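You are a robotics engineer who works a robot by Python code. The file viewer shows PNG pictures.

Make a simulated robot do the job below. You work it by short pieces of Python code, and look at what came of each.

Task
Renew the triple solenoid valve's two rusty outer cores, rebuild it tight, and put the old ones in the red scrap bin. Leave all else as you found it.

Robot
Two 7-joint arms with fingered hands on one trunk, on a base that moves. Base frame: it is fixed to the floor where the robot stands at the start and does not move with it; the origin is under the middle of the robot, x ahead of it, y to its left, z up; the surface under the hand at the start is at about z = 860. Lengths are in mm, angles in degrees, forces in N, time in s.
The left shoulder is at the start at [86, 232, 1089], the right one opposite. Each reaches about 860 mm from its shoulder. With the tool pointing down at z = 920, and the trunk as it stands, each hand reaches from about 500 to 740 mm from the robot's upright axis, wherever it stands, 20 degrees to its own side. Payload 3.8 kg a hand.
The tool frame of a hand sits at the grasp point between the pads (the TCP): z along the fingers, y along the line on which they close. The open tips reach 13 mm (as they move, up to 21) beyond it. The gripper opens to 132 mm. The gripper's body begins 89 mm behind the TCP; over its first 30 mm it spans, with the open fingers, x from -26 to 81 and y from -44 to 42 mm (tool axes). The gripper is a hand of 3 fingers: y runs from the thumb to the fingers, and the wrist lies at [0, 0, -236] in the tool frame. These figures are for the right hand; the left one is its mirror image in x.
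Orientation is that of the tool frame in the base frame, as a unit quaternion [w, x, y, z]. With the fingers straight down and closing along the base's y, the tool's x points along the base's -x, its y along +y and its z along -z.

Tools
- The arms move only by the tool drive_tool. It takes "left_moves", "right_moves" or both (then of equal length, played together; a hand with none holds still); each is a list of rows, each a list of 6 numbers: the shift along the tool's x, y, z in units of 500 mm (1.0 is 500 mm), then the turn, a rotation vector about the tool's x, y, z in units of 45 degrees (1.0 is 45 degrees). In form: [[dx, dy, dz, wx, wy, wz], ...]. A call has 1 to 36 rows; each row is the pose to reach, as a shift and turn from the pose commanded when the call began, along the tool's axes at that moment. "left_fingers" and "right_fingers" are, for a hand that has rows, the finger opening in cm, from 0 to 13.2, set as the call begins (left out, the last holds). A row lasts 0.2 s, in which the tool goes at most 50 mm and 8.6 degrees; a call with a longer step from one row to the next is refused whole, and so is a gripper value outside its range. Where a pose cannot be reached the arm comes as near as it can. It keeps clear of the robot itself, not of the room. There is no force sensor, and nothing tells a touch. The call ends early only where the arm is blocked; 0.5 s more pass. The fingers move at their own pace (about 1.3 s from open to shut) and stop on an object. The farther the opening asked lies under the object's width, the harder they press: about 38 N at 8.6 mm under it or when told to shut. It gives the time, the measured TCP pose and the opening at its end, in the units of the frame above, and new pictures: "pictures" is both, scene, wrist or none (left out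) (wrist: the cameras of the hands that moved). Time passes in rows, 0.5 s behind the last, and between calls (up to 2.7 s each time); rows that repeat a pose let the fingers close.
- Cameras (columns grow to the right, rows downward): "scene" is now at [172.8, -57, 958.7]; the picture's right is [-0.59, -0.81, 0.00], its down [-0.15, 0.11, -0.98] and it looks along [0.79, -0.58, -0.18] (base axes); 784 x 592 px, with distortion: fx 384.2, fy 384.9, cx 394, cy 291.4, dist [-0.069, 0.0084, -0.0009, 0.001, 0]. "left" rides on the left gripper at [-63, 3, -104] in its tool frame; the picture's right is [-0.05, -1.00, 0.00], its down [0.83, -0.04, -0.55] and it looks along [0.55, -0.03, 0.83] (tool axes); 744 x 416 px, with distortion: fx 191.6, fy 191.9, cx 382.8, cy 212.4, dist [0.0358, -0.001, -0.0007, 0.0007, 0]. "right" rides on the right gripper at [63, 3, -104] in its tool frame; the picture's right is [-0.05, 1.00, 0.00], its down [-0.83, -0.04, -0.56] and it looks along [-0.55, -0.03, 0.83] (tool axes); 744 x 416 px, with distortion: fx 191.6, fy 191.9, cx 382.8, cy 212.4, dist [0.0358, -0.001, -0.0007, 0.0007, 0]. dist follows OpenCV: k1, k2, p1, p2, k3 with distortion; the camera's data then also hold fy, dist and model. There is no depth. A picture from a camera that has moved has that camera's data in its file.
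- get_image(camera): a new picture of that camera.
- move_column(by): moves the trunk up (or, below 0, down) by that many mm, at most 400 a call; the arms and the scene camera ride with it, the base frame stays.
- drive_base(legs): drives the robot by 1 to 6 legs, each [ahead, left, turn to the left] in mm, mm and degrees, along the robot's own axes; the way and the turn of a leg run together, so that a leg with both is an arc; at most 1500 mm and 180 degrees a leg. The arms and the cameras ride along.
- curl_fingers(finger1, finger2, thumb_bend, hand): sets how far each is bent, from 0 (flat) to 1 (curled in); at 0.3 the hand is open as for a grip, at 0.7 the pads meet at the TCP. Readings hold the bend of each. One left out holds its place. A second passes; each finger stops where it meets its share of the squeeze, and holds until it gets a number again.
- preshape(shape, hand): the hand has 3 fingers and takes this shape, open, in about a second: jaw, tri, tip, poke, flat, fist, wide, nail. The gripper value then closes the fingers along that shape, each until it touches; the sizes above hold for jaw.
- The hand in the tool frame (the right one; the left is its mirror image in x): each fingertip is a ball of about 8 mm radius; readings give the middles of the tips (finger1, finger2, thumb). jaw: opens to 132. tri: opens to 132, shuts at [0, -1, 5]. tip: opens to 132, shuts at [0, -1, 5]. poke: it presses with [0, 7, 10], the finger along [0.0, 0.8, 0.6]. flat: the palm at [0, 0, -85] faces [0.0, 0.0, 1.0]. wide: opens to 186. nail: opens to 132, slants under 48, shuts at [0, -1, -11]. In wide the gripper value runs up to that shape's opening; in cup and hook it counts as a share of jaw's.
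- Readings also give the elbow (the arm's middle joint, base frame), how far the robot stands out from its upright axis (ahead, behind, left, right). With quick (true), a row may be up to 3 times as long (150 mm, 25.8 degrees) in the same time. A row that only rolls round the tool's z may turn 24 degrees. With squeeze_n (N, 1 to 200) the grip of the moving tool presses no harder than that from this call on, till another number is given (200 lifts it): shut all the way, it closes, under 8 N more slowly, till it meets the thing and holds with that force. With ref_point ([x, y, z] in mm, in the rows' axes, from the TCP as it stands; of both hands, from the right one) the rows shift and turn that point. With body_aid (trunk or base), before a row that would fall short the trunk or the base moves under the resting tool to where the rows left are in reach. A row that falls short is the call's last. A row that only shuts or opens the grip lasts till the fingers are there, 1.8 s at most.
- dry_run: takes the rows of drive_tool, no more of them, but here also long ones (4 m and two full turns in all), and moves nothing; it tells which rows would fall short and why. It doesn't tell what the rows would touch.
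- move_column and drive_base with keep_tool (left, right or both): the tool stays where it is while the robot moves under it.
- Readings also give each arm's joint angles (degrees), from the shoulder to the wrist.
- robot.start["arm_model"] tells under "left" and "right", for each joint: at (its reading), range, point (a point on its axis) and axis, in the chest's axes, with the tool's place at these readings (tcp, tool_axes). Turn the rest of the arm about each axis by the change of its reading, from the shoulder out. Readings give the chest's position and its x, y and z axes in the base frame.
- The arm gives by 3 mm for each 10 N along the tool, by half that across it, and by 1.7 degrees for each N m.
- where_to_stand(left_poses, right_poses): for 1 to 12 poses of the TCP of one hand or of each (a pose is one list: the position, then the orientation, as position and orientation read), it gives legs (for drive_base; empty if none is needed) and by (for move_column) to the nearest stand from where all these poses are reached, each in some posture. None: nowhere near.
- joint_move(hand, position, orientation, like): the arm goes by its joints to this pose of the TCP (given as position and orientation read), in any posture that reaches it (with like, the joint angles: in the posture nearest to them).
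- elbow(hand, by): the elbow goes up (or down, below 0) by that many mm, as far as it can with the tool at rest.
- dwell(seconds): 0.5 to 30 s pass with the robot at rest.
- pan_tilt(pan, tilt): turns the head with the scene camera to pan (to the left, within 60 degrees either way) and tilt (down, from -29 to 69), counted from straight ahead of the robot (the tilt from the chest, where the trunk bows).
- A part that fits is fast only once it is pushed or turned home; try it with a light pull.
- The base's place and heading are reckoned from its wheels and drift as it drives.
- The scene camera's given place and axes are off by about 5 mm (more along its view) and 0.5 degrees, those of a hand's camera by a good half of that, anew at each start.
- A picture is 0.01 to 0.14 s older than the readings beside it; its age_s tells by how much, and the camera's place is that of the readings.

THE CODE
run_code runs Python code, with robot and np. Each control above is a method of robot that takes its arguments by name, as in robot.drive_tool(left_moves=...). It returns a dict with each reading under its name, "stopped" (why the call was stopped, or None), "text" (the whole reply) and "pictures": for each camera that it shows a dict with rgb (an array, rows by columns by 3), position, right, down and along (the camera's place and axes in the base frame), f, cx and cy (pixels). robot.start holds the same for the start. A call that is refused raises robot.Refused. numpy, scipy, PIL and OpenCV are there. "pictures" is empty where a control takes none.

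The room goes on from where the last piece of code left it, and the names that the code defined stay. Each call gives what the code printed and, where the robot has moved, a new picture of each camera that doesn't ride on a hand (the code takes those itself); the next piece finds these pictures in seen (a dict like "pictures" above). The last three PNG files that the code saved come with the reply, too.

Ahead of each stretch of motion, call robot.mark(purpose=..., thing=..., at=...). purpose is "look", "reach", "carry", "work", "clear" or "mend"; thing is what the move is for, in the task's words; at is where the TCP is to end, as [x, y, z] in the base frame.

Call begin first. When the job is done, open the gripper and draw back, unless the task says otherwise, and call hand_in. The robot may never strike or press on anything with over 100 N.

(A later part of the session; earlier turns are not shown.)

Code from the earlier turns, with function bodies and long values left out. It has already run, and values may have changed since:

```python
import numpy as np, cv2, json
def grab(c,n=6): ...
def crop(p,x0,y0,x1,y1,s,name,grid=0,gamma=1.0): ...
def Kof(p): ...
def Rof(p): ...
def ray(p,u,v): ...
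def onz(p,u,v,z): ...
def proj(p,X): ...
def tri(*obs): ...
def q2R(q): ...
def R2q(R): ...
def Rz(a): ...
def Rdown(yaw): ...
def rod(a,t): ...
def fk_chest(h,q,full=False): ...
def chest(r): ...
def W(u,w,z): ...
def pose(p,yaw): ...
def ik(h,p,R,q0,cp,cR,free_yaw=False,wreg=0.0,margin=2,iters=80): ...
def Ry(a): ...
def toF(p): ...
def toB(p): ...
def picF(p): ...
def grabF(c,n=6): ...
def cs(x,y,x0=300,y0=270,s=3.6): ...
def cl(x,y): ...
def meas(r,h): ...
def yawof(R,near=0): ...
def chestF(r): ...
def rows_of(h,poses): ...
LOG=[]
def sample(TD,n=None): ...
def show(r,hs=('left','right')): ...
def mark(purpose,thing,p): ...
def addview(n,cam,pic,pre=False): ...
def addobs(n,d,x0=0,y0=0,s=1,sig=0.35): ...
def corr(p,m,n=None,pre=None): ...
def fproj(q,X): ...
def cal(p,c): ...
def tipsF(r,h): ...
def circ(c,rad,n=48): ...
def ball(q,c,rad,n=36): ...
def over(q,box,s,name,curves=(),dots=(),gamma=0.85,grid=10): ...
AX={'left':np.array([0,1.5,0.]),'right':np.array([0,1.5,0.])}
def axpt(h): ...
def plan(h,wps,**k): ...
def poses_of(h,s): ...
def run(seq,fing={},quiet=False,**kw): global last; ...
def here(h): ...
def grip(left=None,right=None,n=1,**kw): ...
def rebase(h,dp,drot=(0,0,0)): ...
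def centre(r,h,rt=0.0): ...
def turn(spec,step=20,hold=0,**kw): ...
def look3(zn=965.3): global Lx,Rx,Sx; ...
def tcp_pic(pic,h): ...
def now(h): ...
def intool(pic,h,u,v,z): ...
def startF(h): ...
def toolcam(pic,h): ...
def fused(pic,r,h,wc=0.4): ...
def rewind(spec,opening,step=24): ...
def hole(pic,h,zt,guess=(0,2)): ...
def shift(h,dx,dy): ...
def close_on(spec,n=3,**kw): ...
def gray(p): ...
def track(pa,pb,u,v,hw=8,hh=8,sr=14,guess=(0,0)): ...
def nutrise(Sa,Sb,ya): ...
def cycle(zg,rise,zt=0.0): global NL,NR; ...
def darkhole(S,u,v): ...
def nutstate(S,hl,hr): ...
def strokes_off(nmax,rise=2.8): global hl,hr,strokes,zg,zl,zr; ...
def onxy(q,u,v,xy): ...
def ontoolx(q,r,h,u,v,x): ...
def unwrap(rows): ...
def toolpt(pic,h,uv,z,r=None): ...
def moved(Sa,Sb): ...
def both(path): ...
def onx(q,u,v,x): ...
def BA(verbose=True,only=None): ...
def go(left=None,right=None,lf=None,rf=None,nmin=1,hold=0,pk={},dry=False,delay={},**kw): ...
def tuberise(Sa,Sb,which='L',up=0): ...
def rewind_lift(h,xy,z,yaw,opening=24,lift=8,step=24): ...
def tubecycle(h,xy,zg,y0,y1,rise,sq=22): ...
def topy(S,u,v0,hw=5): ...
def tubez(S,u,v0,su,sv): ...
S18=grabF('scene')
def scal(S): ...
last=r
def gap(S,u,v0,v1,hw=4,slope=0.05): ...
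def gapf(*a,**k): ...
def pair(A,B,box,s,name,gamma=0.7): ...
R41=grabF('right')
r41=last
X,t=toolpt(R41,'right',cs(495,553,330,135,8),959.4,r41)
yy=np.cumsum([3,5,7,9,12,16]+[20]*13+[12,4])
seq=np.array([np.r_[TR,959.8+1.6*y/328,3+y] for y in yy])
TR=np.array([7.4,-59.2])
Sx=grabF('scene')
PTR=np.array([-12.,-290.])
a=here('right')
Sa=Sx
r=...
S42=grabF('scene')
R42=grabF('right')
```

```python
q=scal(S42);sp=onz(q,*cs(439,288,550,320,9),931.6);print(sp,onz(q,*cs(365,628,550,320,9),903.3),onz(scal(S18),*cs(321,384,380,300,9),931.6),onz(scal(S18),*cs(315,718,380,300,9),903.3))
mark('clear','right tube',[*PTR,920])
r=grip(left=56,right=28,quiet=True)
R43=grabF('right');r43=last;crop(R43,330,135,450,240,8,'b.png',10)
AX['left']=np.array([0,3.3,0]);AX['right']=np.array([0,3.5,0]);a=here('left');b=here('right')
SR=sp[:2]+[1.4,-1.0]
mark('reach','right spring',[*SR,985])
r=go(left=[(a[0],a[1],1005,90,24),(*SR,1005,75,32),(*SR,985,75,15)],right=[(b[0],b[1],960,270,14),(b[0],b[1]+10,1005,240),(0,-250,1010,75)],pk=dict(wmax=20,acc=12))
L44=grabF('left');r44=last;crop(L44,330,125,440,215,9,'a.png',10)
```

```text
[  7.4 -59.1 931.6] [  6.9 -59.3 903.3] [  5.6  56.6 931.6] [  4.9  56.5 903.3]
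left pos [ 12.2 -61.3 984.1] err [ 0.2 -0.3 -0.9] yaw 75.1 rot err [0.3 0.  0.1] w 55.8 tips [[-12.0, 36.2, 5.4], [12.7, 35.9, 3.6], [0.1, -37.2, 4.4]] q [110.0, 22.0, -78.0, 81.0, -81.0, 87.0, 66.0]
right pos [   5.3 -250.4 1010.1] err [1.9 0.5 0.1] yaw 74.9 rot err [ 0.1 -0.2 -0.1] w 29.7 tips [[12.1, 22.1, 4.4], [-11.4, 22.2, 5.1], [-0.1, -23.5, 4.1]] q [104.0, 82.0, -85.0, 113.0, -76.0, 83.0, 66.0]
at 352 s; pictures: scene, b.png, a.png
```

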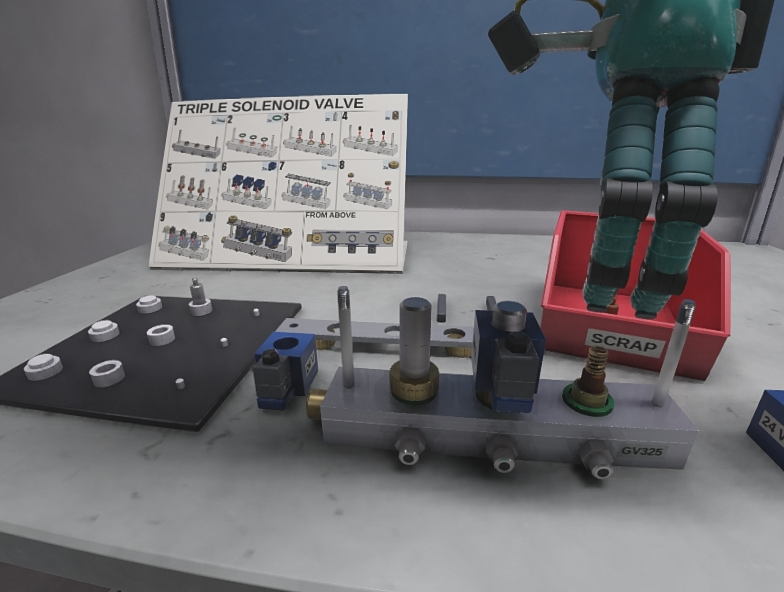

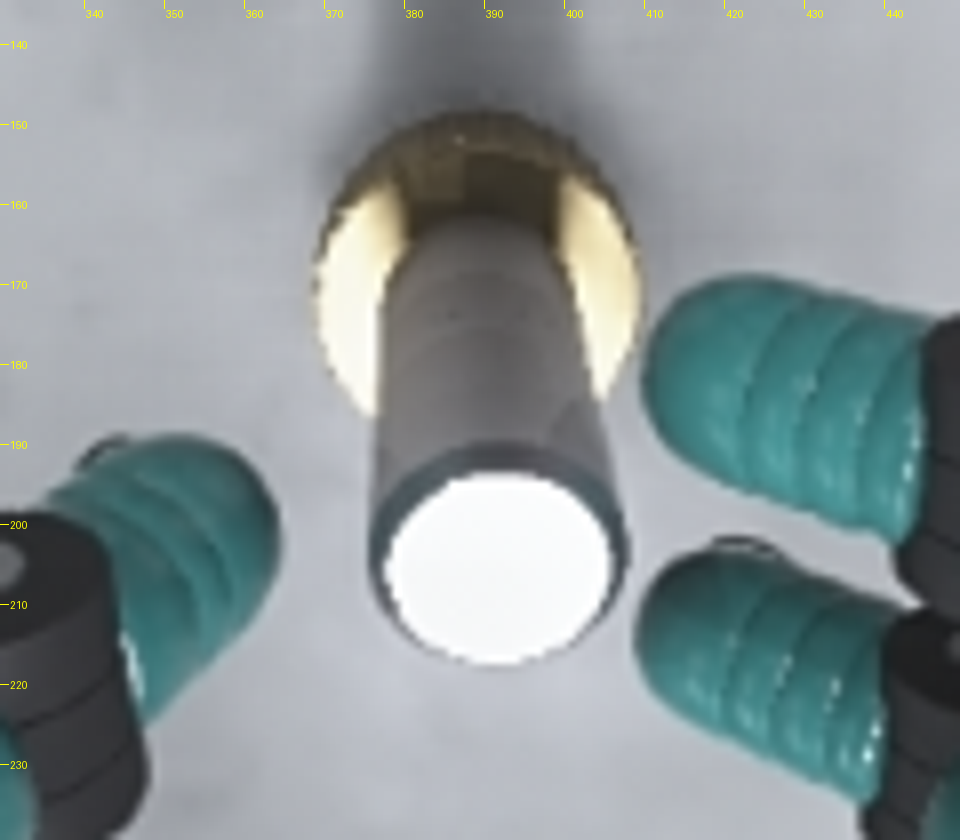

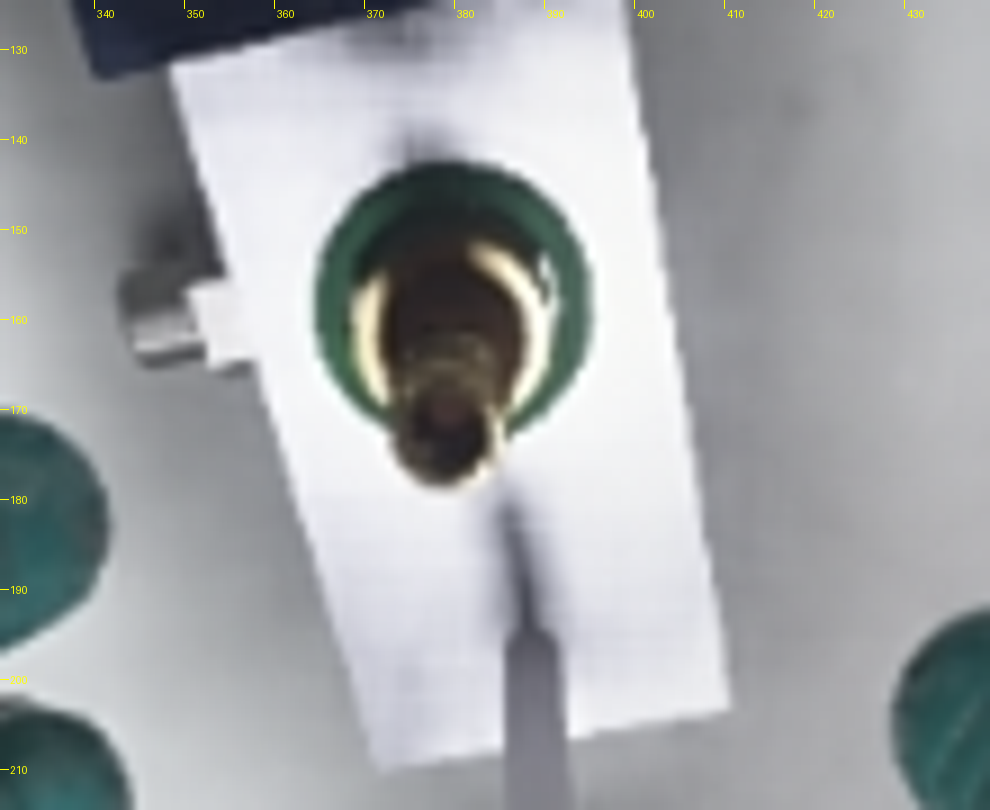

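```python
X,t=toolpt(L44,'left',cs(447,436,330,125,9),931.7,r44);print(X,t,toolpt(L44,'left',cs(452,340,330,125,9),903.4,r44))
SR=SR+shift('left',0.6*(t[0]-0.3),0.6*(t[1]-3.0));print(SR)
mark('reach','right spring',[*SR,933])
r=go(left=[(*SR,955,75,8),(*SR,933,75,6)],lf=16)
L45=grabF('left');S45=grabF('scene');r45=last
q=scal(S45)
over(q,(545,315,650,425),8,'b.png',[ball(q,t,7) for t in tipsF(last,'left')],gamma=0.7);crop(L45,340,160,430,230,10,'a.png',10,0.7)
```

```text
[  7.3 -60.1 931.7] [ 0.6  4.4 52.2] (array([  7.3, -60.5, 903.4]), array([ 1.1,  4.2, 80.5]))
[  8.  -60.1]
left pos [ 10.2 -59.1 931.8] err [-0.9  1.9 -1.2] yaw 75.2 rot err [0.2 0.1 0.2] w 17.6 tips [[-12.5, 15.8, 5.1], [12.0, 15.8, 4.3], [0.1, -16.7, 3.2]] q [106.0, 21.0, -82.0, 82.0, -85.0, 83.0, 67.0]
b.png origin 545 315 scale 8
at 354 s; pictures: scene, b.png, a.png
```

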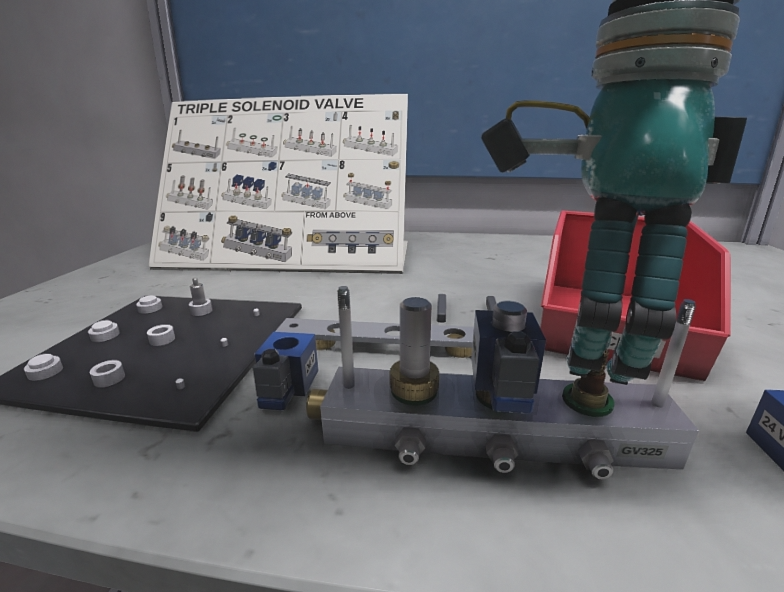

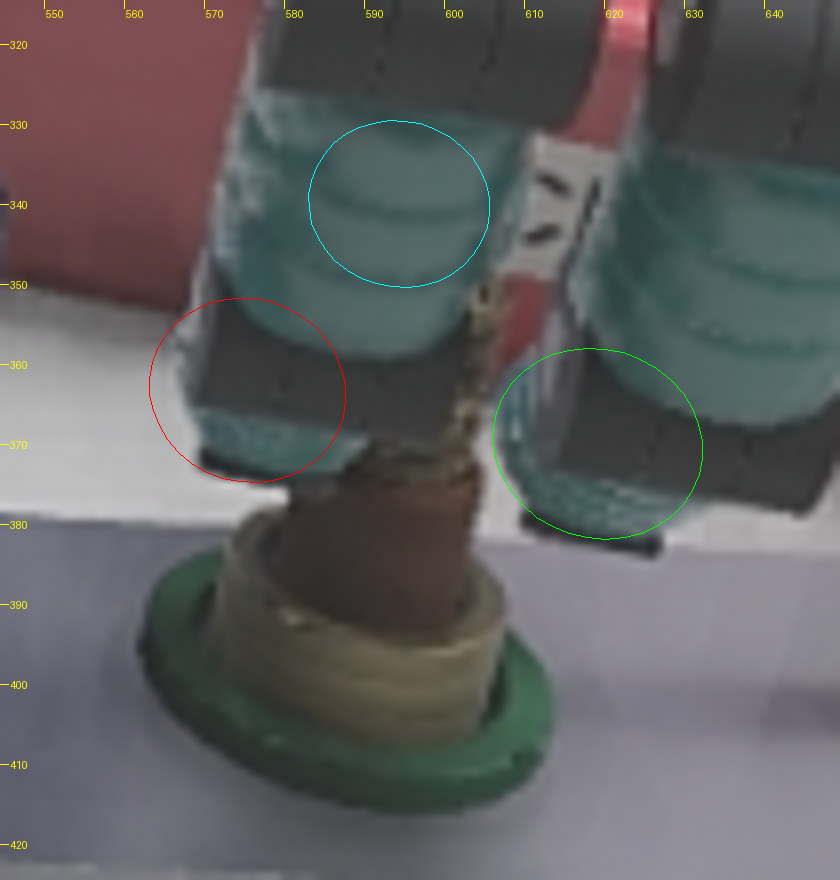

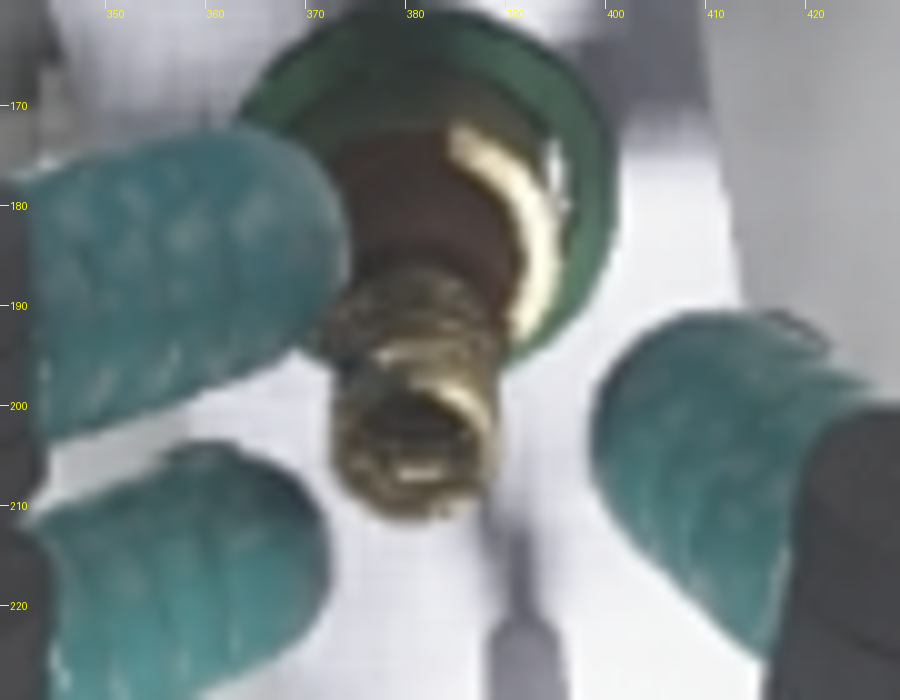

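```python
SR=SR+shift('left',0,-0.3)
r=close_on({'left':(SR,933.0)},n=6,squeeze_n=4);print(centre(r,'left',0.5))
La=grabF('left')
mark('carry','right spring',[*SR,939])
r=go(left=[(*SR,939.5,75,3)])
L46=grabF('left');S46=grabF('scene');r46=last
pair(La,L46,(350,160,420,230),10,'a.png');crop(S46,555,320,640,420,8,'b.png',10,0.7)
```

```text
left pos [ 10.2 -59.  932. ] err [-1.2  2.  -1. ] yaw 75.2 rot err [0.2 0.1 0.2] w 0.0 tips [[-11.6, 9.9, 4.8], [11.4, 5.7, 5.3], [-0.7, -7.8, 3.3]] q [106.0, 21.0, -82.0, 82.0, -85.0, 83.0, 67.0]
(array([-0.7,  4.8,  4.5]), array([  5.8, -57.1, 927.5]), np.float64(12.1))
left pos [ 10.  -61.3 938.6] err [-1.5 -0.3 -0.9] yaw 75.2 rot err [0.2 0.1 0.2] w 0.0 tips [[-11.6, 9.9, 4.8], [11.4, 5.7, 5.3], [-0.7, -7.8, 3.3]] q [106.0, 21.0, -81.0, 82.0, -84.0, 83.0, 67.0]
at 357 s; pictures: scene, a.png, b.png
```

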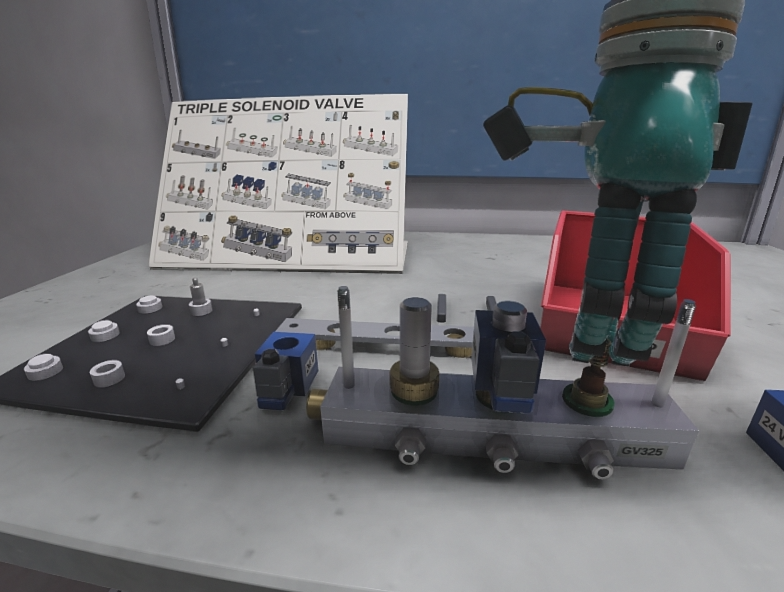

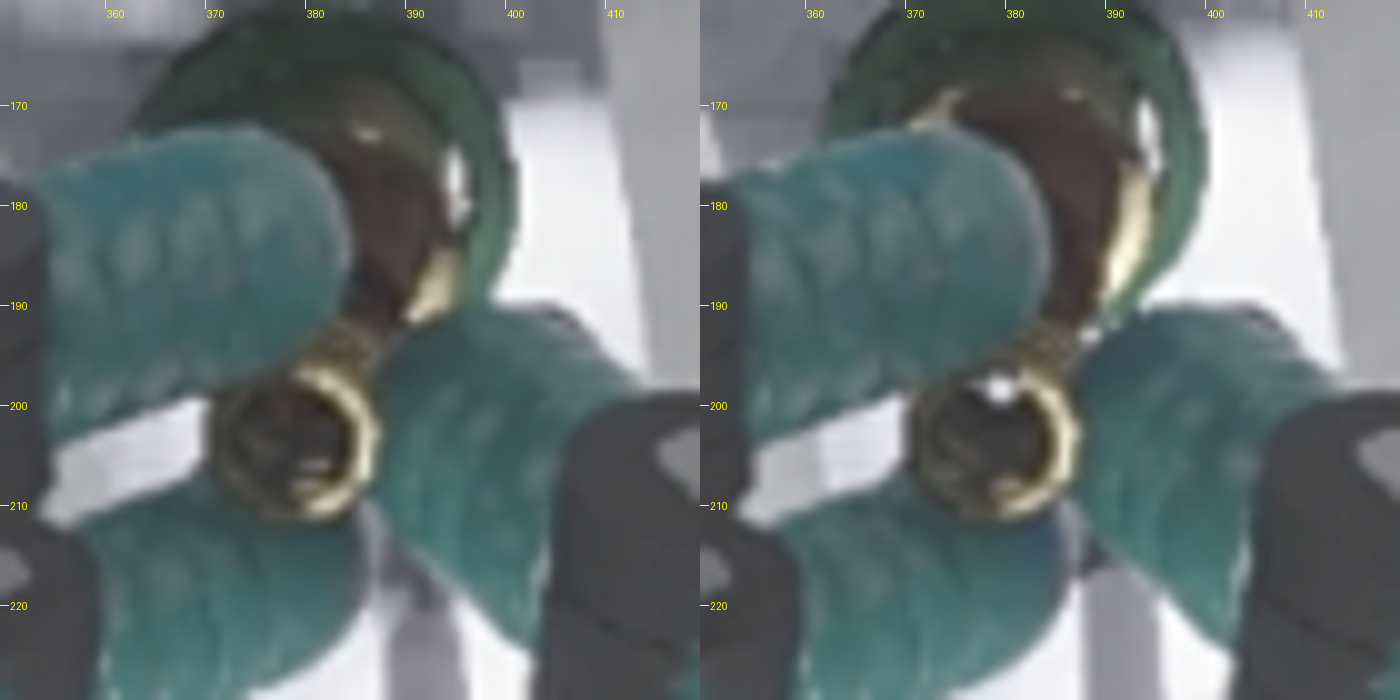

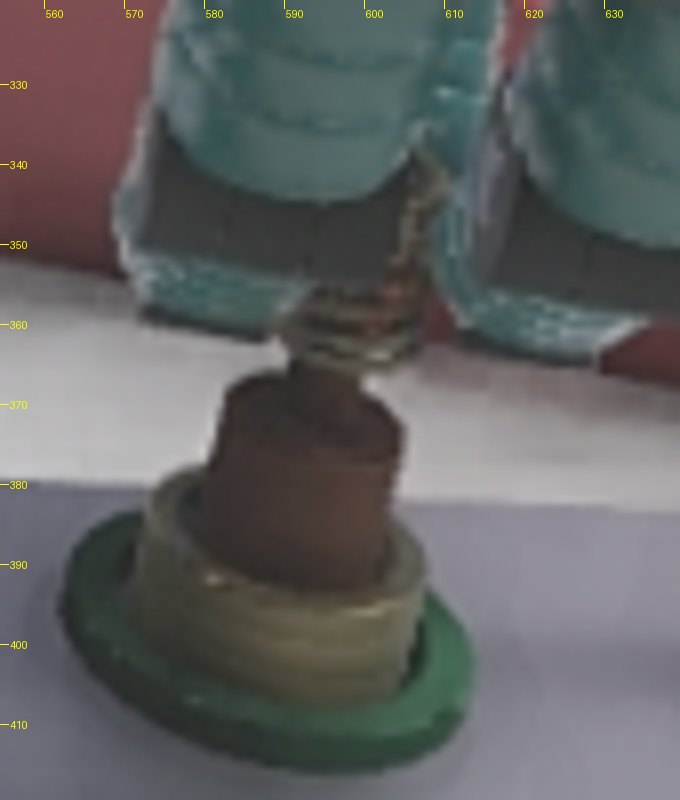

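```python
S=grabF('scene');L=grabF('left')
crop(S,0,200,784,592,1.6,'a.png',50);crop(L,200,60,560,416,2.5,'b.png',20)
```

```text
at 357 s; pictures: a.png, b.png
```

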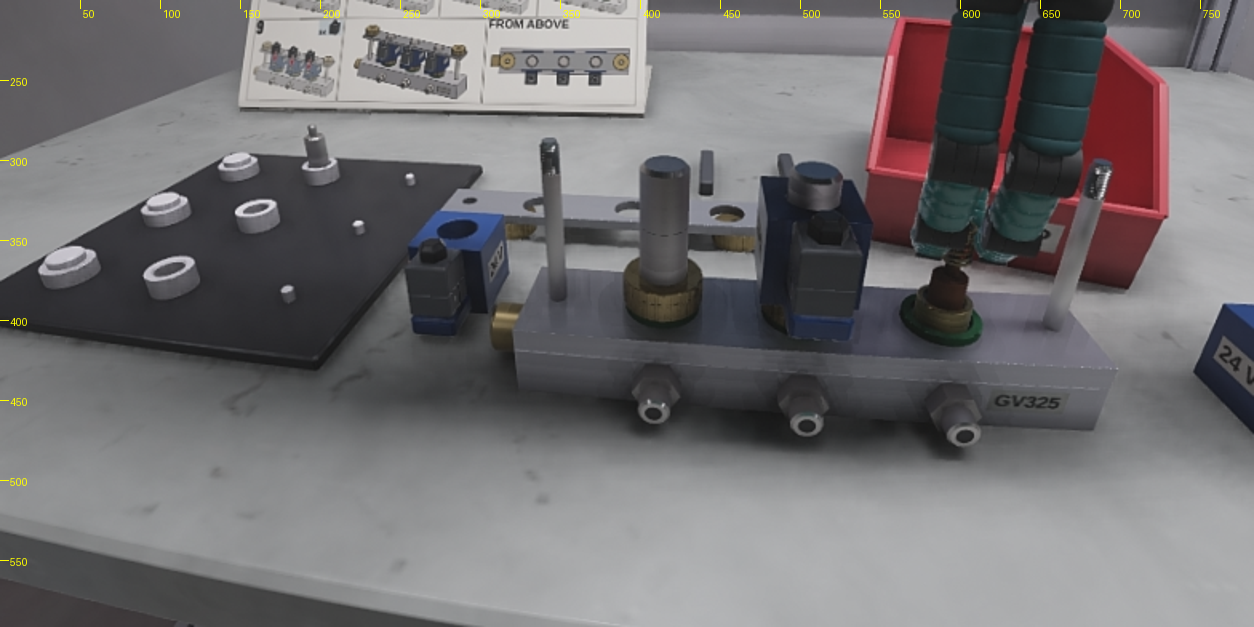

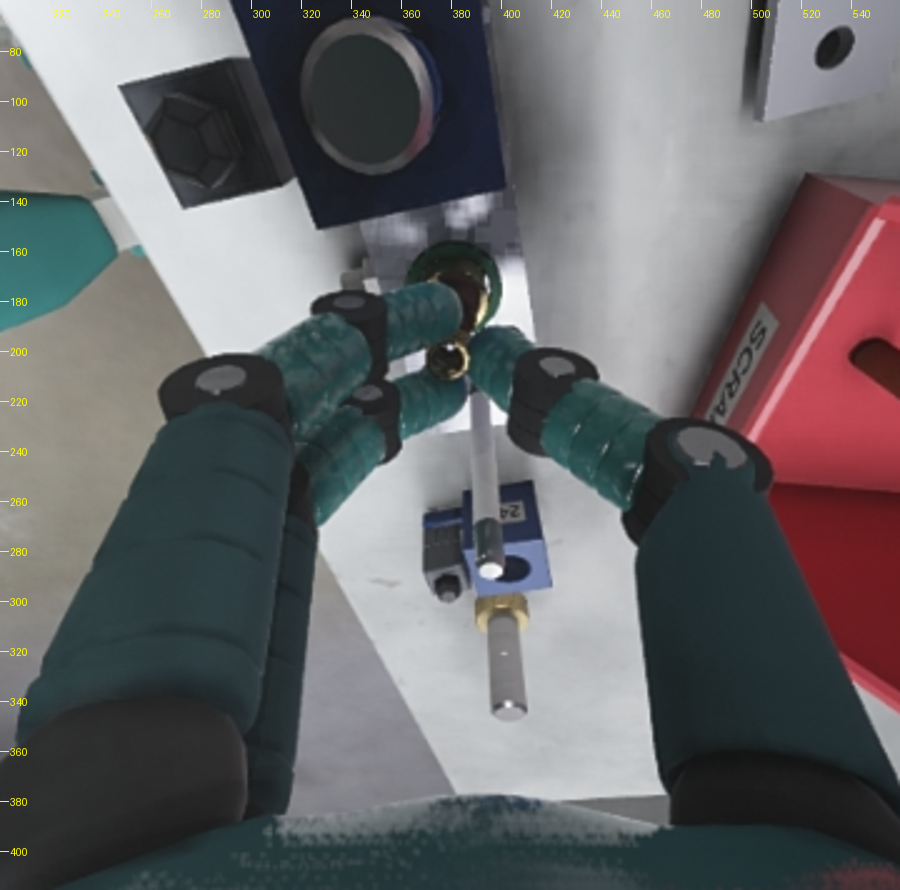

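```python
np.set_printoptions(precision=1,suppress=True,linewidth=200)
for i,(c,r) in enumerate(LOG):
    if i>len(LOG)-75:
        def yw(R): return round(float(np.degrees(np.arctan2(R[1,1],R[0,1]))-90)%360)
        print(i,r.get('time_s',r.get('time')),'L',c['left'][0],yw(c['left'][1]),r.get('left_opening'),'R',c['right'][0],yw(c['right'][1]),r.get('right_opening'))
print(LOG[-1][1].keys())
```

```text
48 None L [  4.4  58.2 958.7] 208 None R [   6.6 -103.   890.5] 90 None
49 None L [  4.4  58.2 958.7] 208 None R [   6.6 -103.   890.5] 90 None
50 None L [  5.9  58.5 962.1] 176 None R [   6.6 -103.   890.5] 90 None
51 None L [  4.4  58.2 959.9] 208 None R [   6.6 -103.   890.5] 90 None
52 None L [  4.4  58.2 959.9] 208 None R [   6.6 -103.   890.5] 90 None
53 None L [  5.9  58.5 963.3] 176 None R [   6.6 -103.   890.5] 90 None
54 None L [  5.9  58.8 981.3] 176 None R [   6.6 -103.   890.5] 90 None
55 None L [-39.3 172.5 920.2] 100 None R [   6.6 -103.   890.5] 90 None
56 None L [-39.3 172.5 920.2] 100 None R [   6.6 -103.   890.5] 90 None
57 None L [  7.7  56.6 985. ] 90 None R [   6.6 -103.   890.5] 90 None
58 None L [  9.9  56.4 933. ] 90 None R [   6.6 -103.   890.5] 90 None
59 None L [ 10.7  54.9 933. ] 90 None R [   6.6 -103.   890.5] 90 None
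60 None L [  9.7  55.2 939.5] 90 None R [   6.6 -103.   890.5] 90 None
61 None L [  9.7  55.2 939.5] 90 None R [   6.6 -103.   890.5] 90 None
62 None L [ 19.8 250.  928. ] 132 None R [  8.5  56.6 975. ] 90 None
63 None L [ 20.1 249.7 894.5] 132 None R [  8.9  56.6 917.3] 90 None
64 None L [ 20.1 249.7 886.2] 132 None R [  7.9  55.4 917.3] 90 None
65 None L [ 20.1 249.7 886.2] 132 None R [  7.9  55.4 917.3] 90 None
66 None L [ 20.5 320.2 902.3] 140 None R [ 171.3 -136.   908. ] 73 None
67 None L [ 21.5 321.5 902.3] 140 None R [ 171.3 -136.   908. ] 73 None
68 None L [  9.7  55.6 944. ] 90 None R [  10.1 -103.   890.5] 90 None
69 None L [  9.7  55.6 944. ] 90 None R [  10.1 -103.   890.5] 90 None
70 None L [  9.8  56.4 917.3] 90 None R [  10.1 -103.   890.5] 90 None
71 None L [  9.8  56.  914.2] 90 None R [  10.1 -103.   890.5] 90 None
72 None L [  9.8  56.  914.2] 90 None R [  10.1 -103.   890.5] 90 None
73 None L [ 20.4 251.1 886. ] 132 None R [  10.1 -103.   890.5] 90 None
74 None L [ 20.8 250.6 886.4] 132 None R [  10.1 -103.   890.5] 90 None
75 None L [ 20.8 250.6 891.5] 132 None R [  10.1 -103.   890.5] 90 None
76 None L [ 10.7  55.7 946.5] 90 None R [  10.1 -103.   890.5] 90 None
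77 None L [ 10.7  56.1 932.4] 90 None R [  10.1 -103.   890.5] 90 None
78 None L [ 10.7  56.1 932.4] 90 None R [  10.1 -103.   890.5] 90 None
79 None L [-40.5 174.3 921. ] 100 None R [  10.1 -103.   890.5] 90 None
80 None L [-40.6 172.9 921. ] 100 None R [  10.1 -103.   890.5] 90 None
81 None L [  8.9  55.7 998. ] 90 None R [  10.1 -103.   890.5] 90 None
82 None L [ 10.5  55.5 959. ] 90 None R [  10.1 -103.   890.5] 90 None
83 None L [  5.   58.2 957.9] 208 None R [  10.1 -103.   890.5] 90 None
84 None L [  6.5  58.8 960.3] 176 None R [  10.1 -103.   890.5] 90 None
85 None L [  6.5  58.8 960.3] 176 None R [  10.1 -103.   890.5] 90 None
86 None L [  4.8  58.4 959.1] 208 None R [  10.1 -103.   890.5] 90 None
87 None L [  6.5  58.8 960. ] 176 None R [  10.1 -103.   890.5] 90 None
88 None L [  6.5  58.8 960. ] 176 None R [  10.1 -103.   890.5] 90 None
89 None L [  4.8  58.4 958.8] 208 None R [  10.1 -103.   890.5] 90 None
90 None L [  6.5  58.8 959.7] 176 None R [  10.1 -103.   890.5] 90 None
91 None L [  6.5  58.8 959.7] 176 None R [  10.1 -103.   890.5] 90 None
92 None L [  4.8  58.4 958.5] 208 None R [  10.1 -103.   890.5] 90 None
93 None L [  6.5  58.8 959.4] 176 None R [  10.1 -103.   890.5] 90 None
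94 None L [  6.5  58.8 959.4] 176 None R [  10.1 -103.   890.5] 90 None
95 None L [  4.1  53.5 958.8] 316 None R [  10.1 -103.   890.5] 90 None
96 None L [  3.2  55.4 958.7] 276 None R [  10.1 -103.   890.5] 90 None
97 None L [  3.6  57.2 958.7] 241 None R [  10.1 -103.   890.5] 90 None
98 None L [  3.6  57.2 958.7] 241 None R [  10.1 -103.   890.5] 90 None
99 None L [  6.6  98.5 985. ] 90 None R [  6.3 -62.4 985. ] 358 None
100 None L [  7.   98.5 890.8] 90 None R [  8.2 -62.4 959.3] 3 None
101 None L [  7.   98.5 890.8] 90 None R [  8.2 -62.4 959.3] 3 None
102 None L [  7.   98.5 890.8] 90 None R [  8.4 -62.4 959.8] 3 None
103 None L [  7.   98.5 890.8] 90 None R [  6.9 -62.  961.4] 331 None
104 None L [  7.   98.5 890.8] 90 None R [  7.8 -62.  959.6] 3 None
105 None L [  7.   98.5 890.8] 90 None R [  7.8 -62.  959.6] 3 None
106 None L [  7.   98.5 890.8] 90 None R [  6.3 -61.8 961.1] 331 None
107 None L [  7.   98.5 890.8] 90 None R [  7.8 -62.  960. ] 3 None
108 None L [  7.   98.5 890.8] 90 None R [  7.8 -62.  960. ] 3 None
109 None L [  7.   98.5 890.8] 90 None R [  6.3 -61.8 961.5] 331 None
110 None L [  7.   98.5 890.8] 90 None R [  7.8 -62.  960.4] 3 None
111 None L [  7.   98.5 890.8] 90 None R [  7.8 -62.  960.4] 3 None
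112 None L [  7.   98.5 890.8] 90 None R [  6.3 -61.8 961.9] 331 None
113 None L [  7.   98.5 890.8] 90 None R [  7.8 -62.  959.8] 3 None
114 None L [  7.   98.5 890.8] 90 None R [  7.8 -62.  959.8] 3 None
115 None L [  7.   98.5 890.8] 90 None R [  4.6 -59.5 963. ] 270 None
116 None L [  7.   98.5 890.8] 90 None R [ -14.8 -290.3  920. ] 270 None
117 None L [  7.   98.5 890.8] 90 None R [ -14.8 -290.3  920. ] 270 None
118 None L [ 12. -61. 985.] 75 None R [   3.4 -250.9 1010. ] 75 None
119 None L [ 11.2 -60.9 933. ] 75 None R [   3.4 -250.9 1010. ] 75 None
120 None L [ 11.5 -61.  933. ] 75 None R [   3.4 -250.9 1010. ] 75 None
121 None L [ 11.5 -61.  939.5] 75 None R [   3.4 -250.9 1010. ] 75 None
dict_keys(['stopped', 'text', 'clock', 'left_position', 'left_orientation', 'left_gripper_width', 'left_shape', 'left_bend', 'left_fingertips', 'left_joint angles', 'left_elbow', 'right_position', 'right_orientation', 'right_gripper_width', 'right_shape', 'right_bend', 'right_fingertips', 'right_joint angles', 'right_elbow', "left joints allow a turn about the tool's z of", 'trunk travel left (down, up)', 'robot x, y, heading', 'stands out', 'chest position', 'chest axes', 'head pan, tilt'])
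at 357 s; pictures: none, as the robot has not moved
```

```python
AX['left']=np.array([0,3.6,0.]);AX['right']=np.array([0,3.5,0.])
a=here('left');print(a)
PGL=np.array([18.0,247.9])
wl=[(a[0],a[1],952,75,8),(a[0],a[1],1003,75),(*PGL,1003,132),(*PGL,928,132)]
wr=[(6.6,-60.3,1010,90),(6.6,-60.3,975,90)]
seq=go(left=wl,right=wr,rf=18,delay={'right':10},dry=True)
print(np.hstack([seq['left'],seq['right']]))
```

```text
[  8.  -60.1 939.5  75. ]
19 every row is in reach
left fingertips at the last pose, as now bent (base frame): [[601.0, -160.0, 923.0], [615.0, -181.0, 923.0], [623.0, -164.0, 924.0]]
right fingertips at the last pose, as now bent (base frame): [[487.0, -465.0, 970.0], [495.0, -443.0, 970.0], [534.0, -468.0, 971.0]]
[[   8.   -60.1  942.9   75.     0.  -250.  1010.    75. ]
 [   8.   -60.1  949.7   75.     0.  -250.  1010.    75. ]
 [   8.   -60.1  962.3   75.     0.  -250.  1010.    75. ]
 [   8.   -60.   981.9   75.     0.  -250.  1010.    75. ]
 [   8.4  -46.2 1001.9   77.6    0.  -250.  1010.    75. ]
 [   9.4  -16.  1003.    83.2    0.  -250.  1010.    75. ]
 [  10.4   14.4 1003.    88.8    0.  -250.  1010.    75. ]
 [  11.4   44.9 1003.    94.4    0.  -250.  1010.    75. ]
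 [  12.4   75.4 1003.   100.1    0.  -250.  1010.    75. ]
 [  13.4  105.9 1003.   105.7    0.  -250.  1010.    75. ]
 [  14.4  136.3 1003.   111.4    0.2 -244.3 1010.    75.5]
 [  15.4  166.8 1003.   117.     0.8 -227.1 1010.    76.8]
 [  16.4  197.3 1003.   122.6    1.8 -198.5 1010.    79.1]
 [  17.3  227.8 1002.7  128.3    3.1 -160.3 1010.    82.1]
 [  18.   247.5  983.8  131.9    4.5 -121.1 1010.    85.2]
 [  18.   247.9  959.4  132.     5.8  -83.  1010.    88.2]
 [  18.   247.9  941.9  132.     6.6  -60.6  998.1   90. ]
 [  18.   247.9  931.5  132.     6.6  -60.3  980.8   90. ]
 [  18.   247.9  928.   132.     6.6  -60.3  975.    90. ]]
at 357 s; pictures: scene
```

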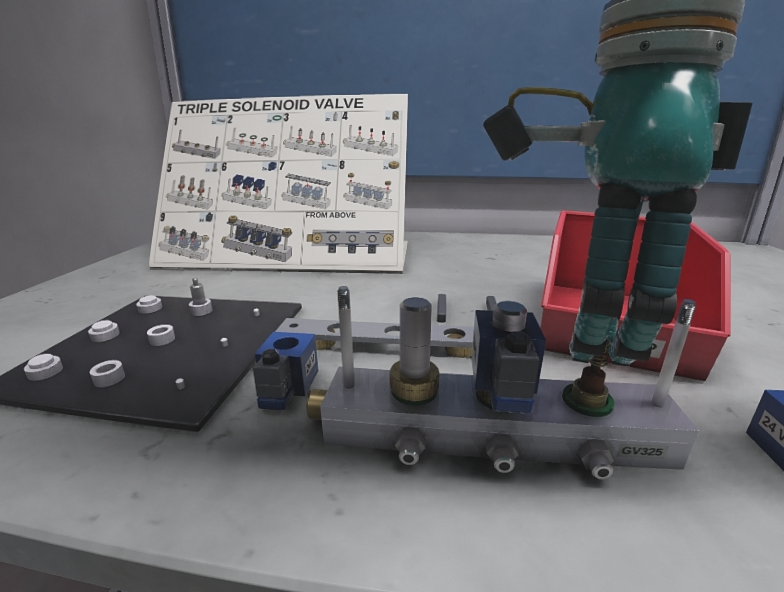

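```python
mark('carry','spring of the right core',[*PGL,928])
r=go(left=wl,right=wr,rf=18,delay={'right':9})
L50=grabF('left');R50=grabF('right');S50=grabF('scene')
crop(L50,320,130,440,250,7,'a.png',10,0.8);crop(R50,320,100,460,250,6,'b.png',10,0.8);crop(S50,120,300,260,420,6,'c.png',10,0.8)
```

```text
left pos [ 20.8 250.5 928.2] err [0.2 0.2 0.2] yaw 132.1 rot err [0.2 0.3 0.1] w 0.0 tips [[-12.1, 9.0, 4.6], [11.4, 5.7, 5.3], [-0.7, -7.8, 3.3]] q [95.0, 71.0, -84.0, 111.0, -85.0, 78.0, 102.0]
right pos [ 11.  -58.9 975.1] err [0.9 1.4 0.1] yaw 90.0 rot err [ 0.   0.4 -0. ] w 17.6 tips [[11.8, 17.0, 5.6], [-11.8, 17.3, 4.9], [-0.1, -18.4, 4.0]] q [108.0, 52.0, -86.0, 106.0, -78.0, 80.0, 75.0]
at 361 s; pictures: scene, a.png, b.png, c.png
```

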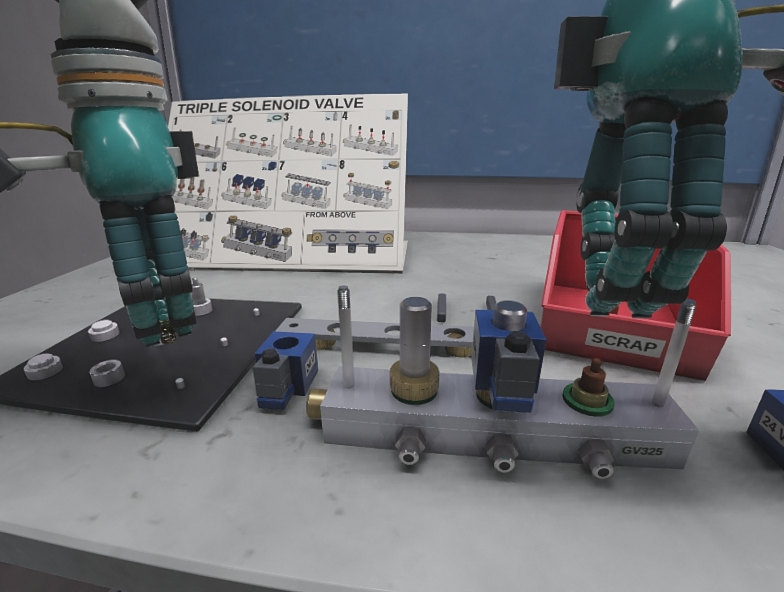

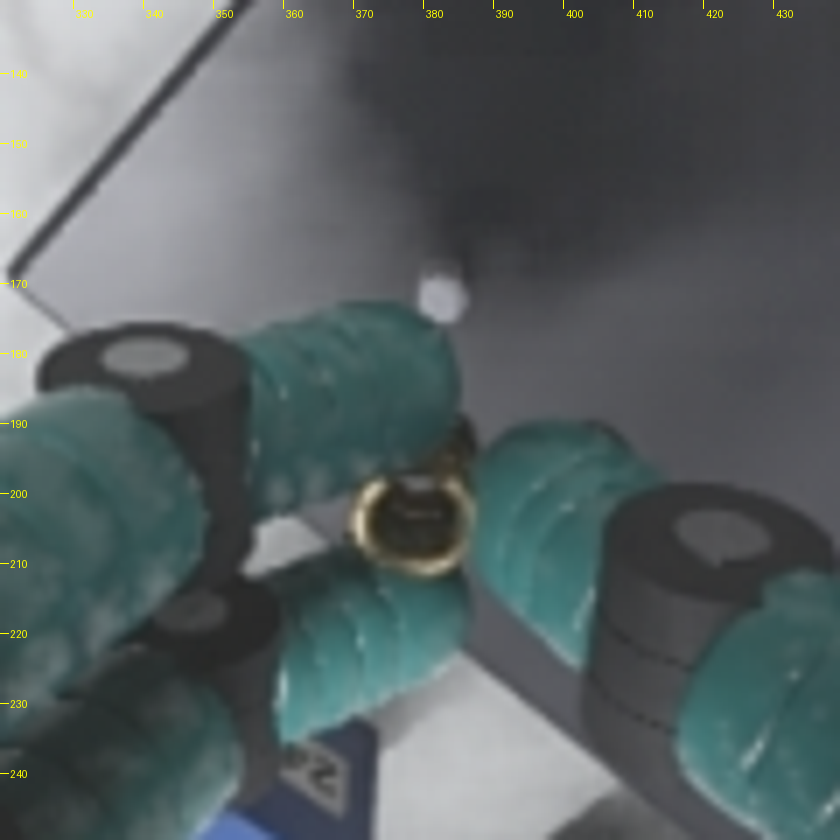

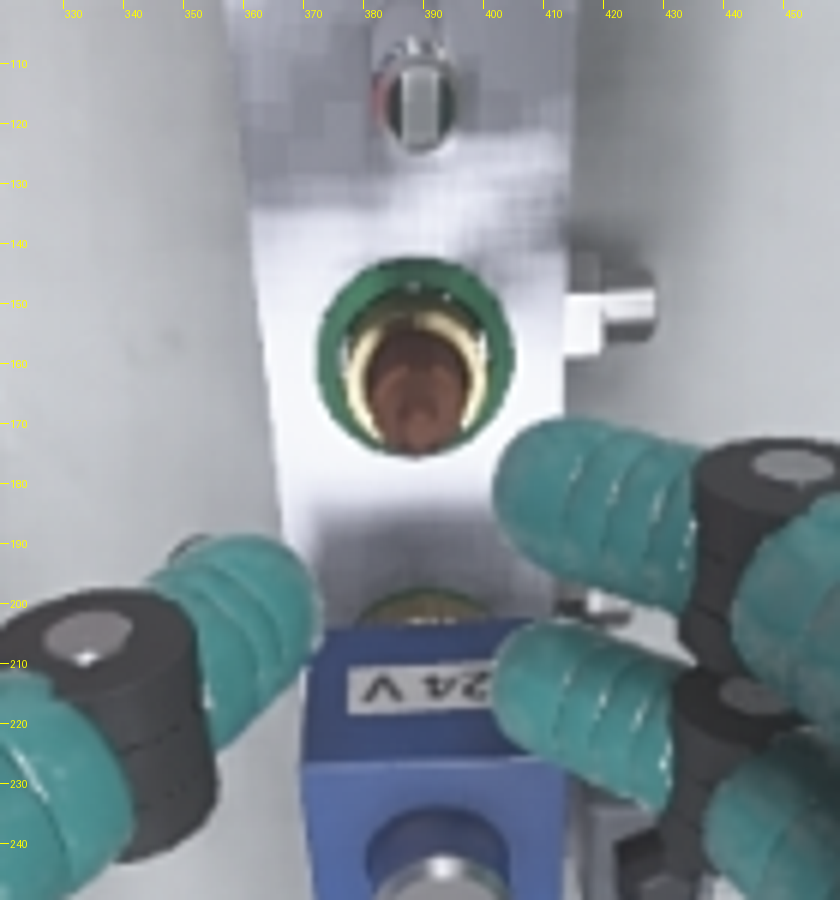

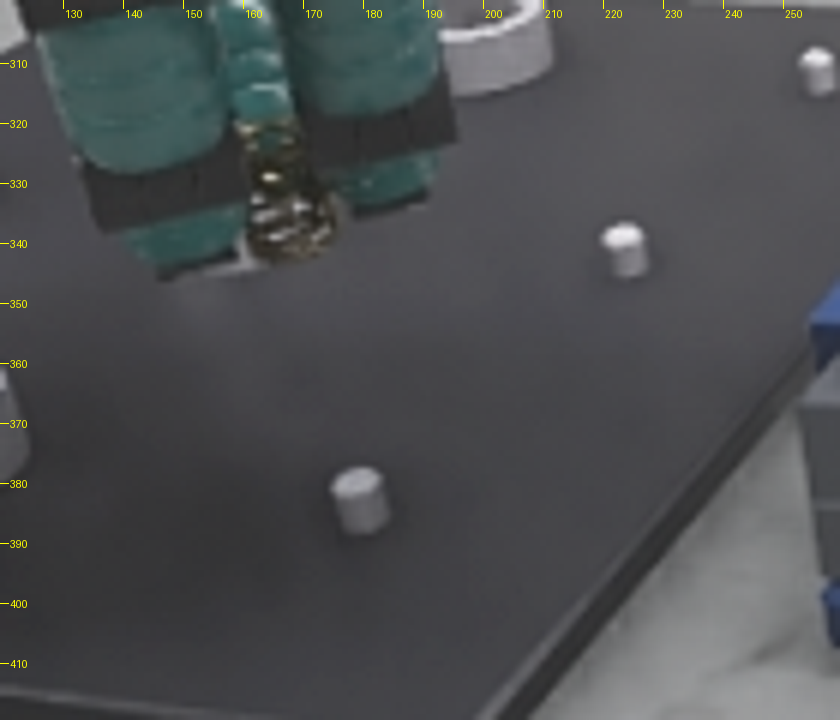

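```python
print('peg',toolpt(L50,'left',(382.8,172.2),875.8))
q=toolcam(L50,'left')
print('spring top',onz(q,378.6,204.3,0), 'bottom edge',onz(q,387.5,193.5,16))
print('core sh',toolpt(R50,'right',(389,162.5),916),'pin',toolpt(R50,'right',(389,169.5),925),'seal',toolpt(R50,'right',(388.6,158.8),895))
over(q,(340,160,420,230),12,'a.png',[circ((0,4.2,0),5.6),circ((0,3.3,16),5.6)])
f=fused(R50,last,'right');qq=cal(f,'right')
c=toolpt(R50,'right',(388.6,158.8),895)[0]
over(qq,(355,130,425,190),14,'b.png',[circ((c[0],c[1],895),15),circ((c[0],c[1],903.4),10),circ((c[0],c[1],916),6.7),circ((c[0],c[1],925),3)])
```

```text
peg (array([ 18.3, 249.9, 875.8]), array([-0.4,  1.3, 51.8]))
spring top [0.1 4.  0. ] bottom edge [ 0.7 -2.  16. ]
core sh (array([  5.5, -63.3, 916. ]), array([ 4.1,  4.3, 59.5])) pin (array([  5.8, -60.6, 925. ]), array([ 1.3,  4. , 50.5])) seal (array([  5.3, -59.6, 895. ]), array([ 0.4,  4.3, 80.5]))
a.png origin 340 160 scale 12
b.png origin 355 130 scale 14
at 361 s; pictures: a.png, b.png
```

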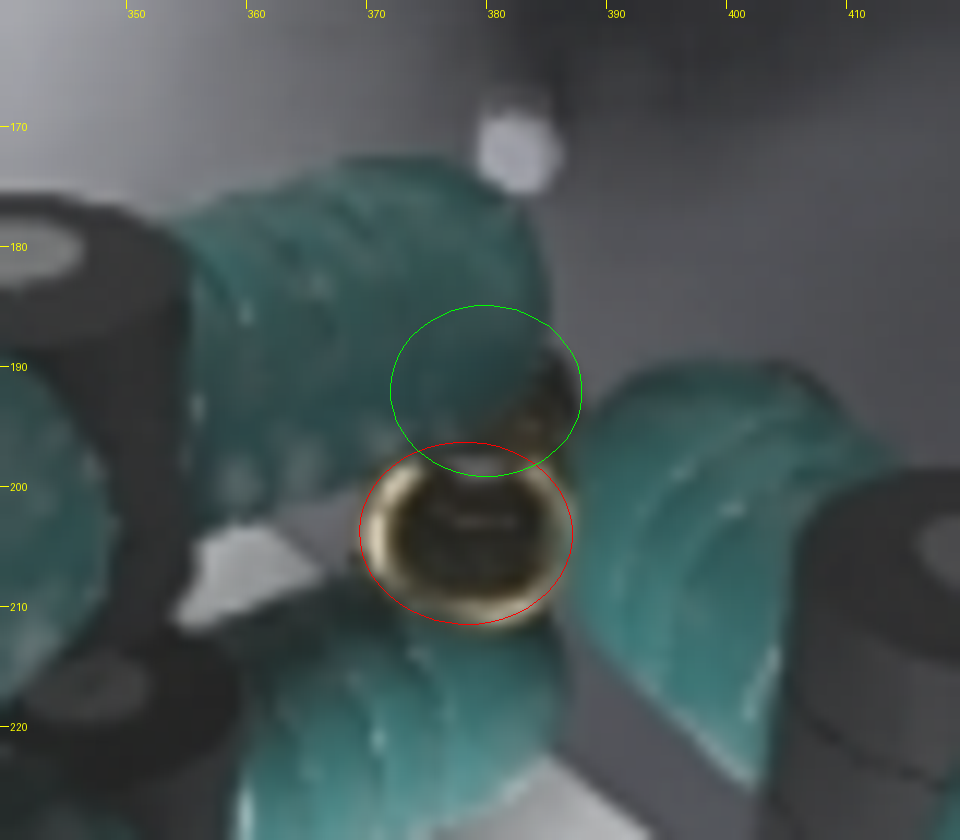

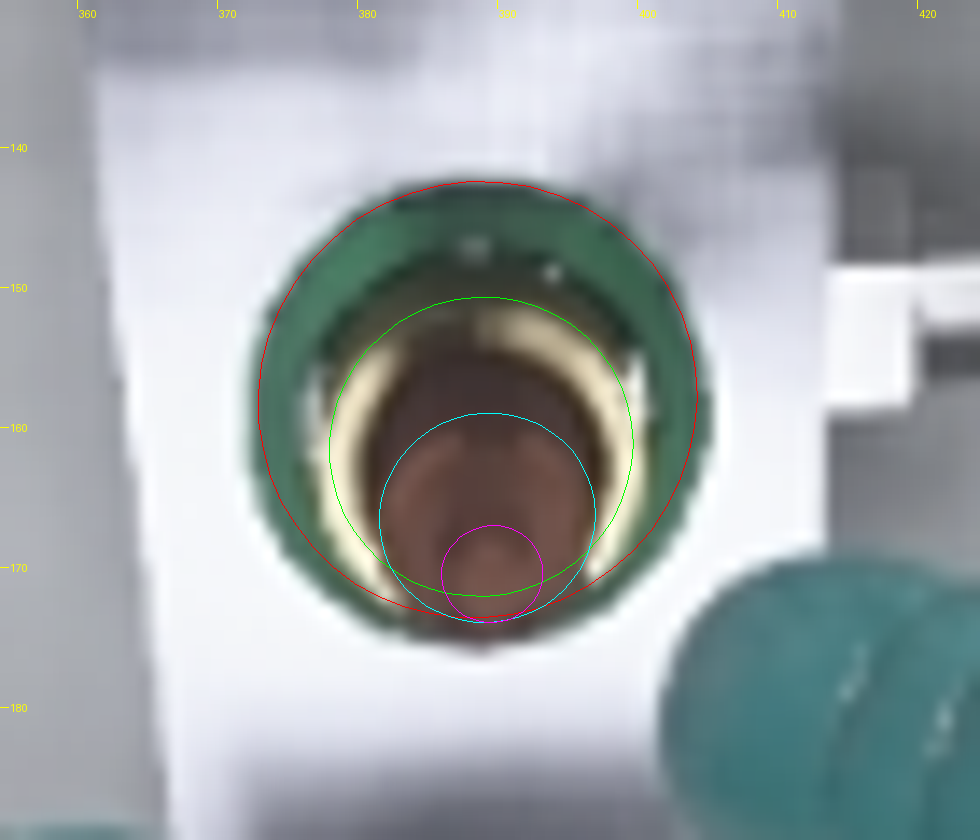

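```python
PG2=PGL+shift('left',-0.3,-1.7);print(PG2)
CRo=np.array([6.9,-60.2])
mark('reach','old right core',[*CRo,917.3])
r=go(left=[(*PG2,920,132,15),(*PG2,894.5,132,15)],right=[(*CRo,965,90,18),(*CRo,917.3,90,18)])
L51=grabF('left');R51=grabF('right');S51=grabF('scene')
crop(L51,340,160,420,230,12,'a.png',10,0.8);crop(R51,340,150,440,240,9,'b.png',10,0.8);crop(S51,140,340,220,410,12,'c.png',10,0.8)
```

```text
[ 19.1 249.3]
left pos [ 19.9 253.3 893.6] err [-1.8  1.7 -0.9] yaw 132.2 rot err [0.2 0.3 0.2] w 0.0 tips [[-12.1, 9.0, 4.6], [11.4, 5.7, 5.3], [-0.7, -7.8, 3.3]] q [91.0, 69.0, -86.0, 110.0, -88.0, 75.0, 102.0]
right pos [ 11.8 -59.4 916.9] err [ 1.4  0.8 -0.4] yaw 90.0 rot err [ 0.   0.3 -0. ] w 17.6 tips [[11.8, 17.0, 5.6], [-11.8, 17.3, 4.9], [-0.1, -18.4, 4.0]] q [102.0, 50.0, -88.0, 106.0, -85.0, 75.0, 76.0]
at 362 s; pictures: scene, a.png, b.png, c.png
```

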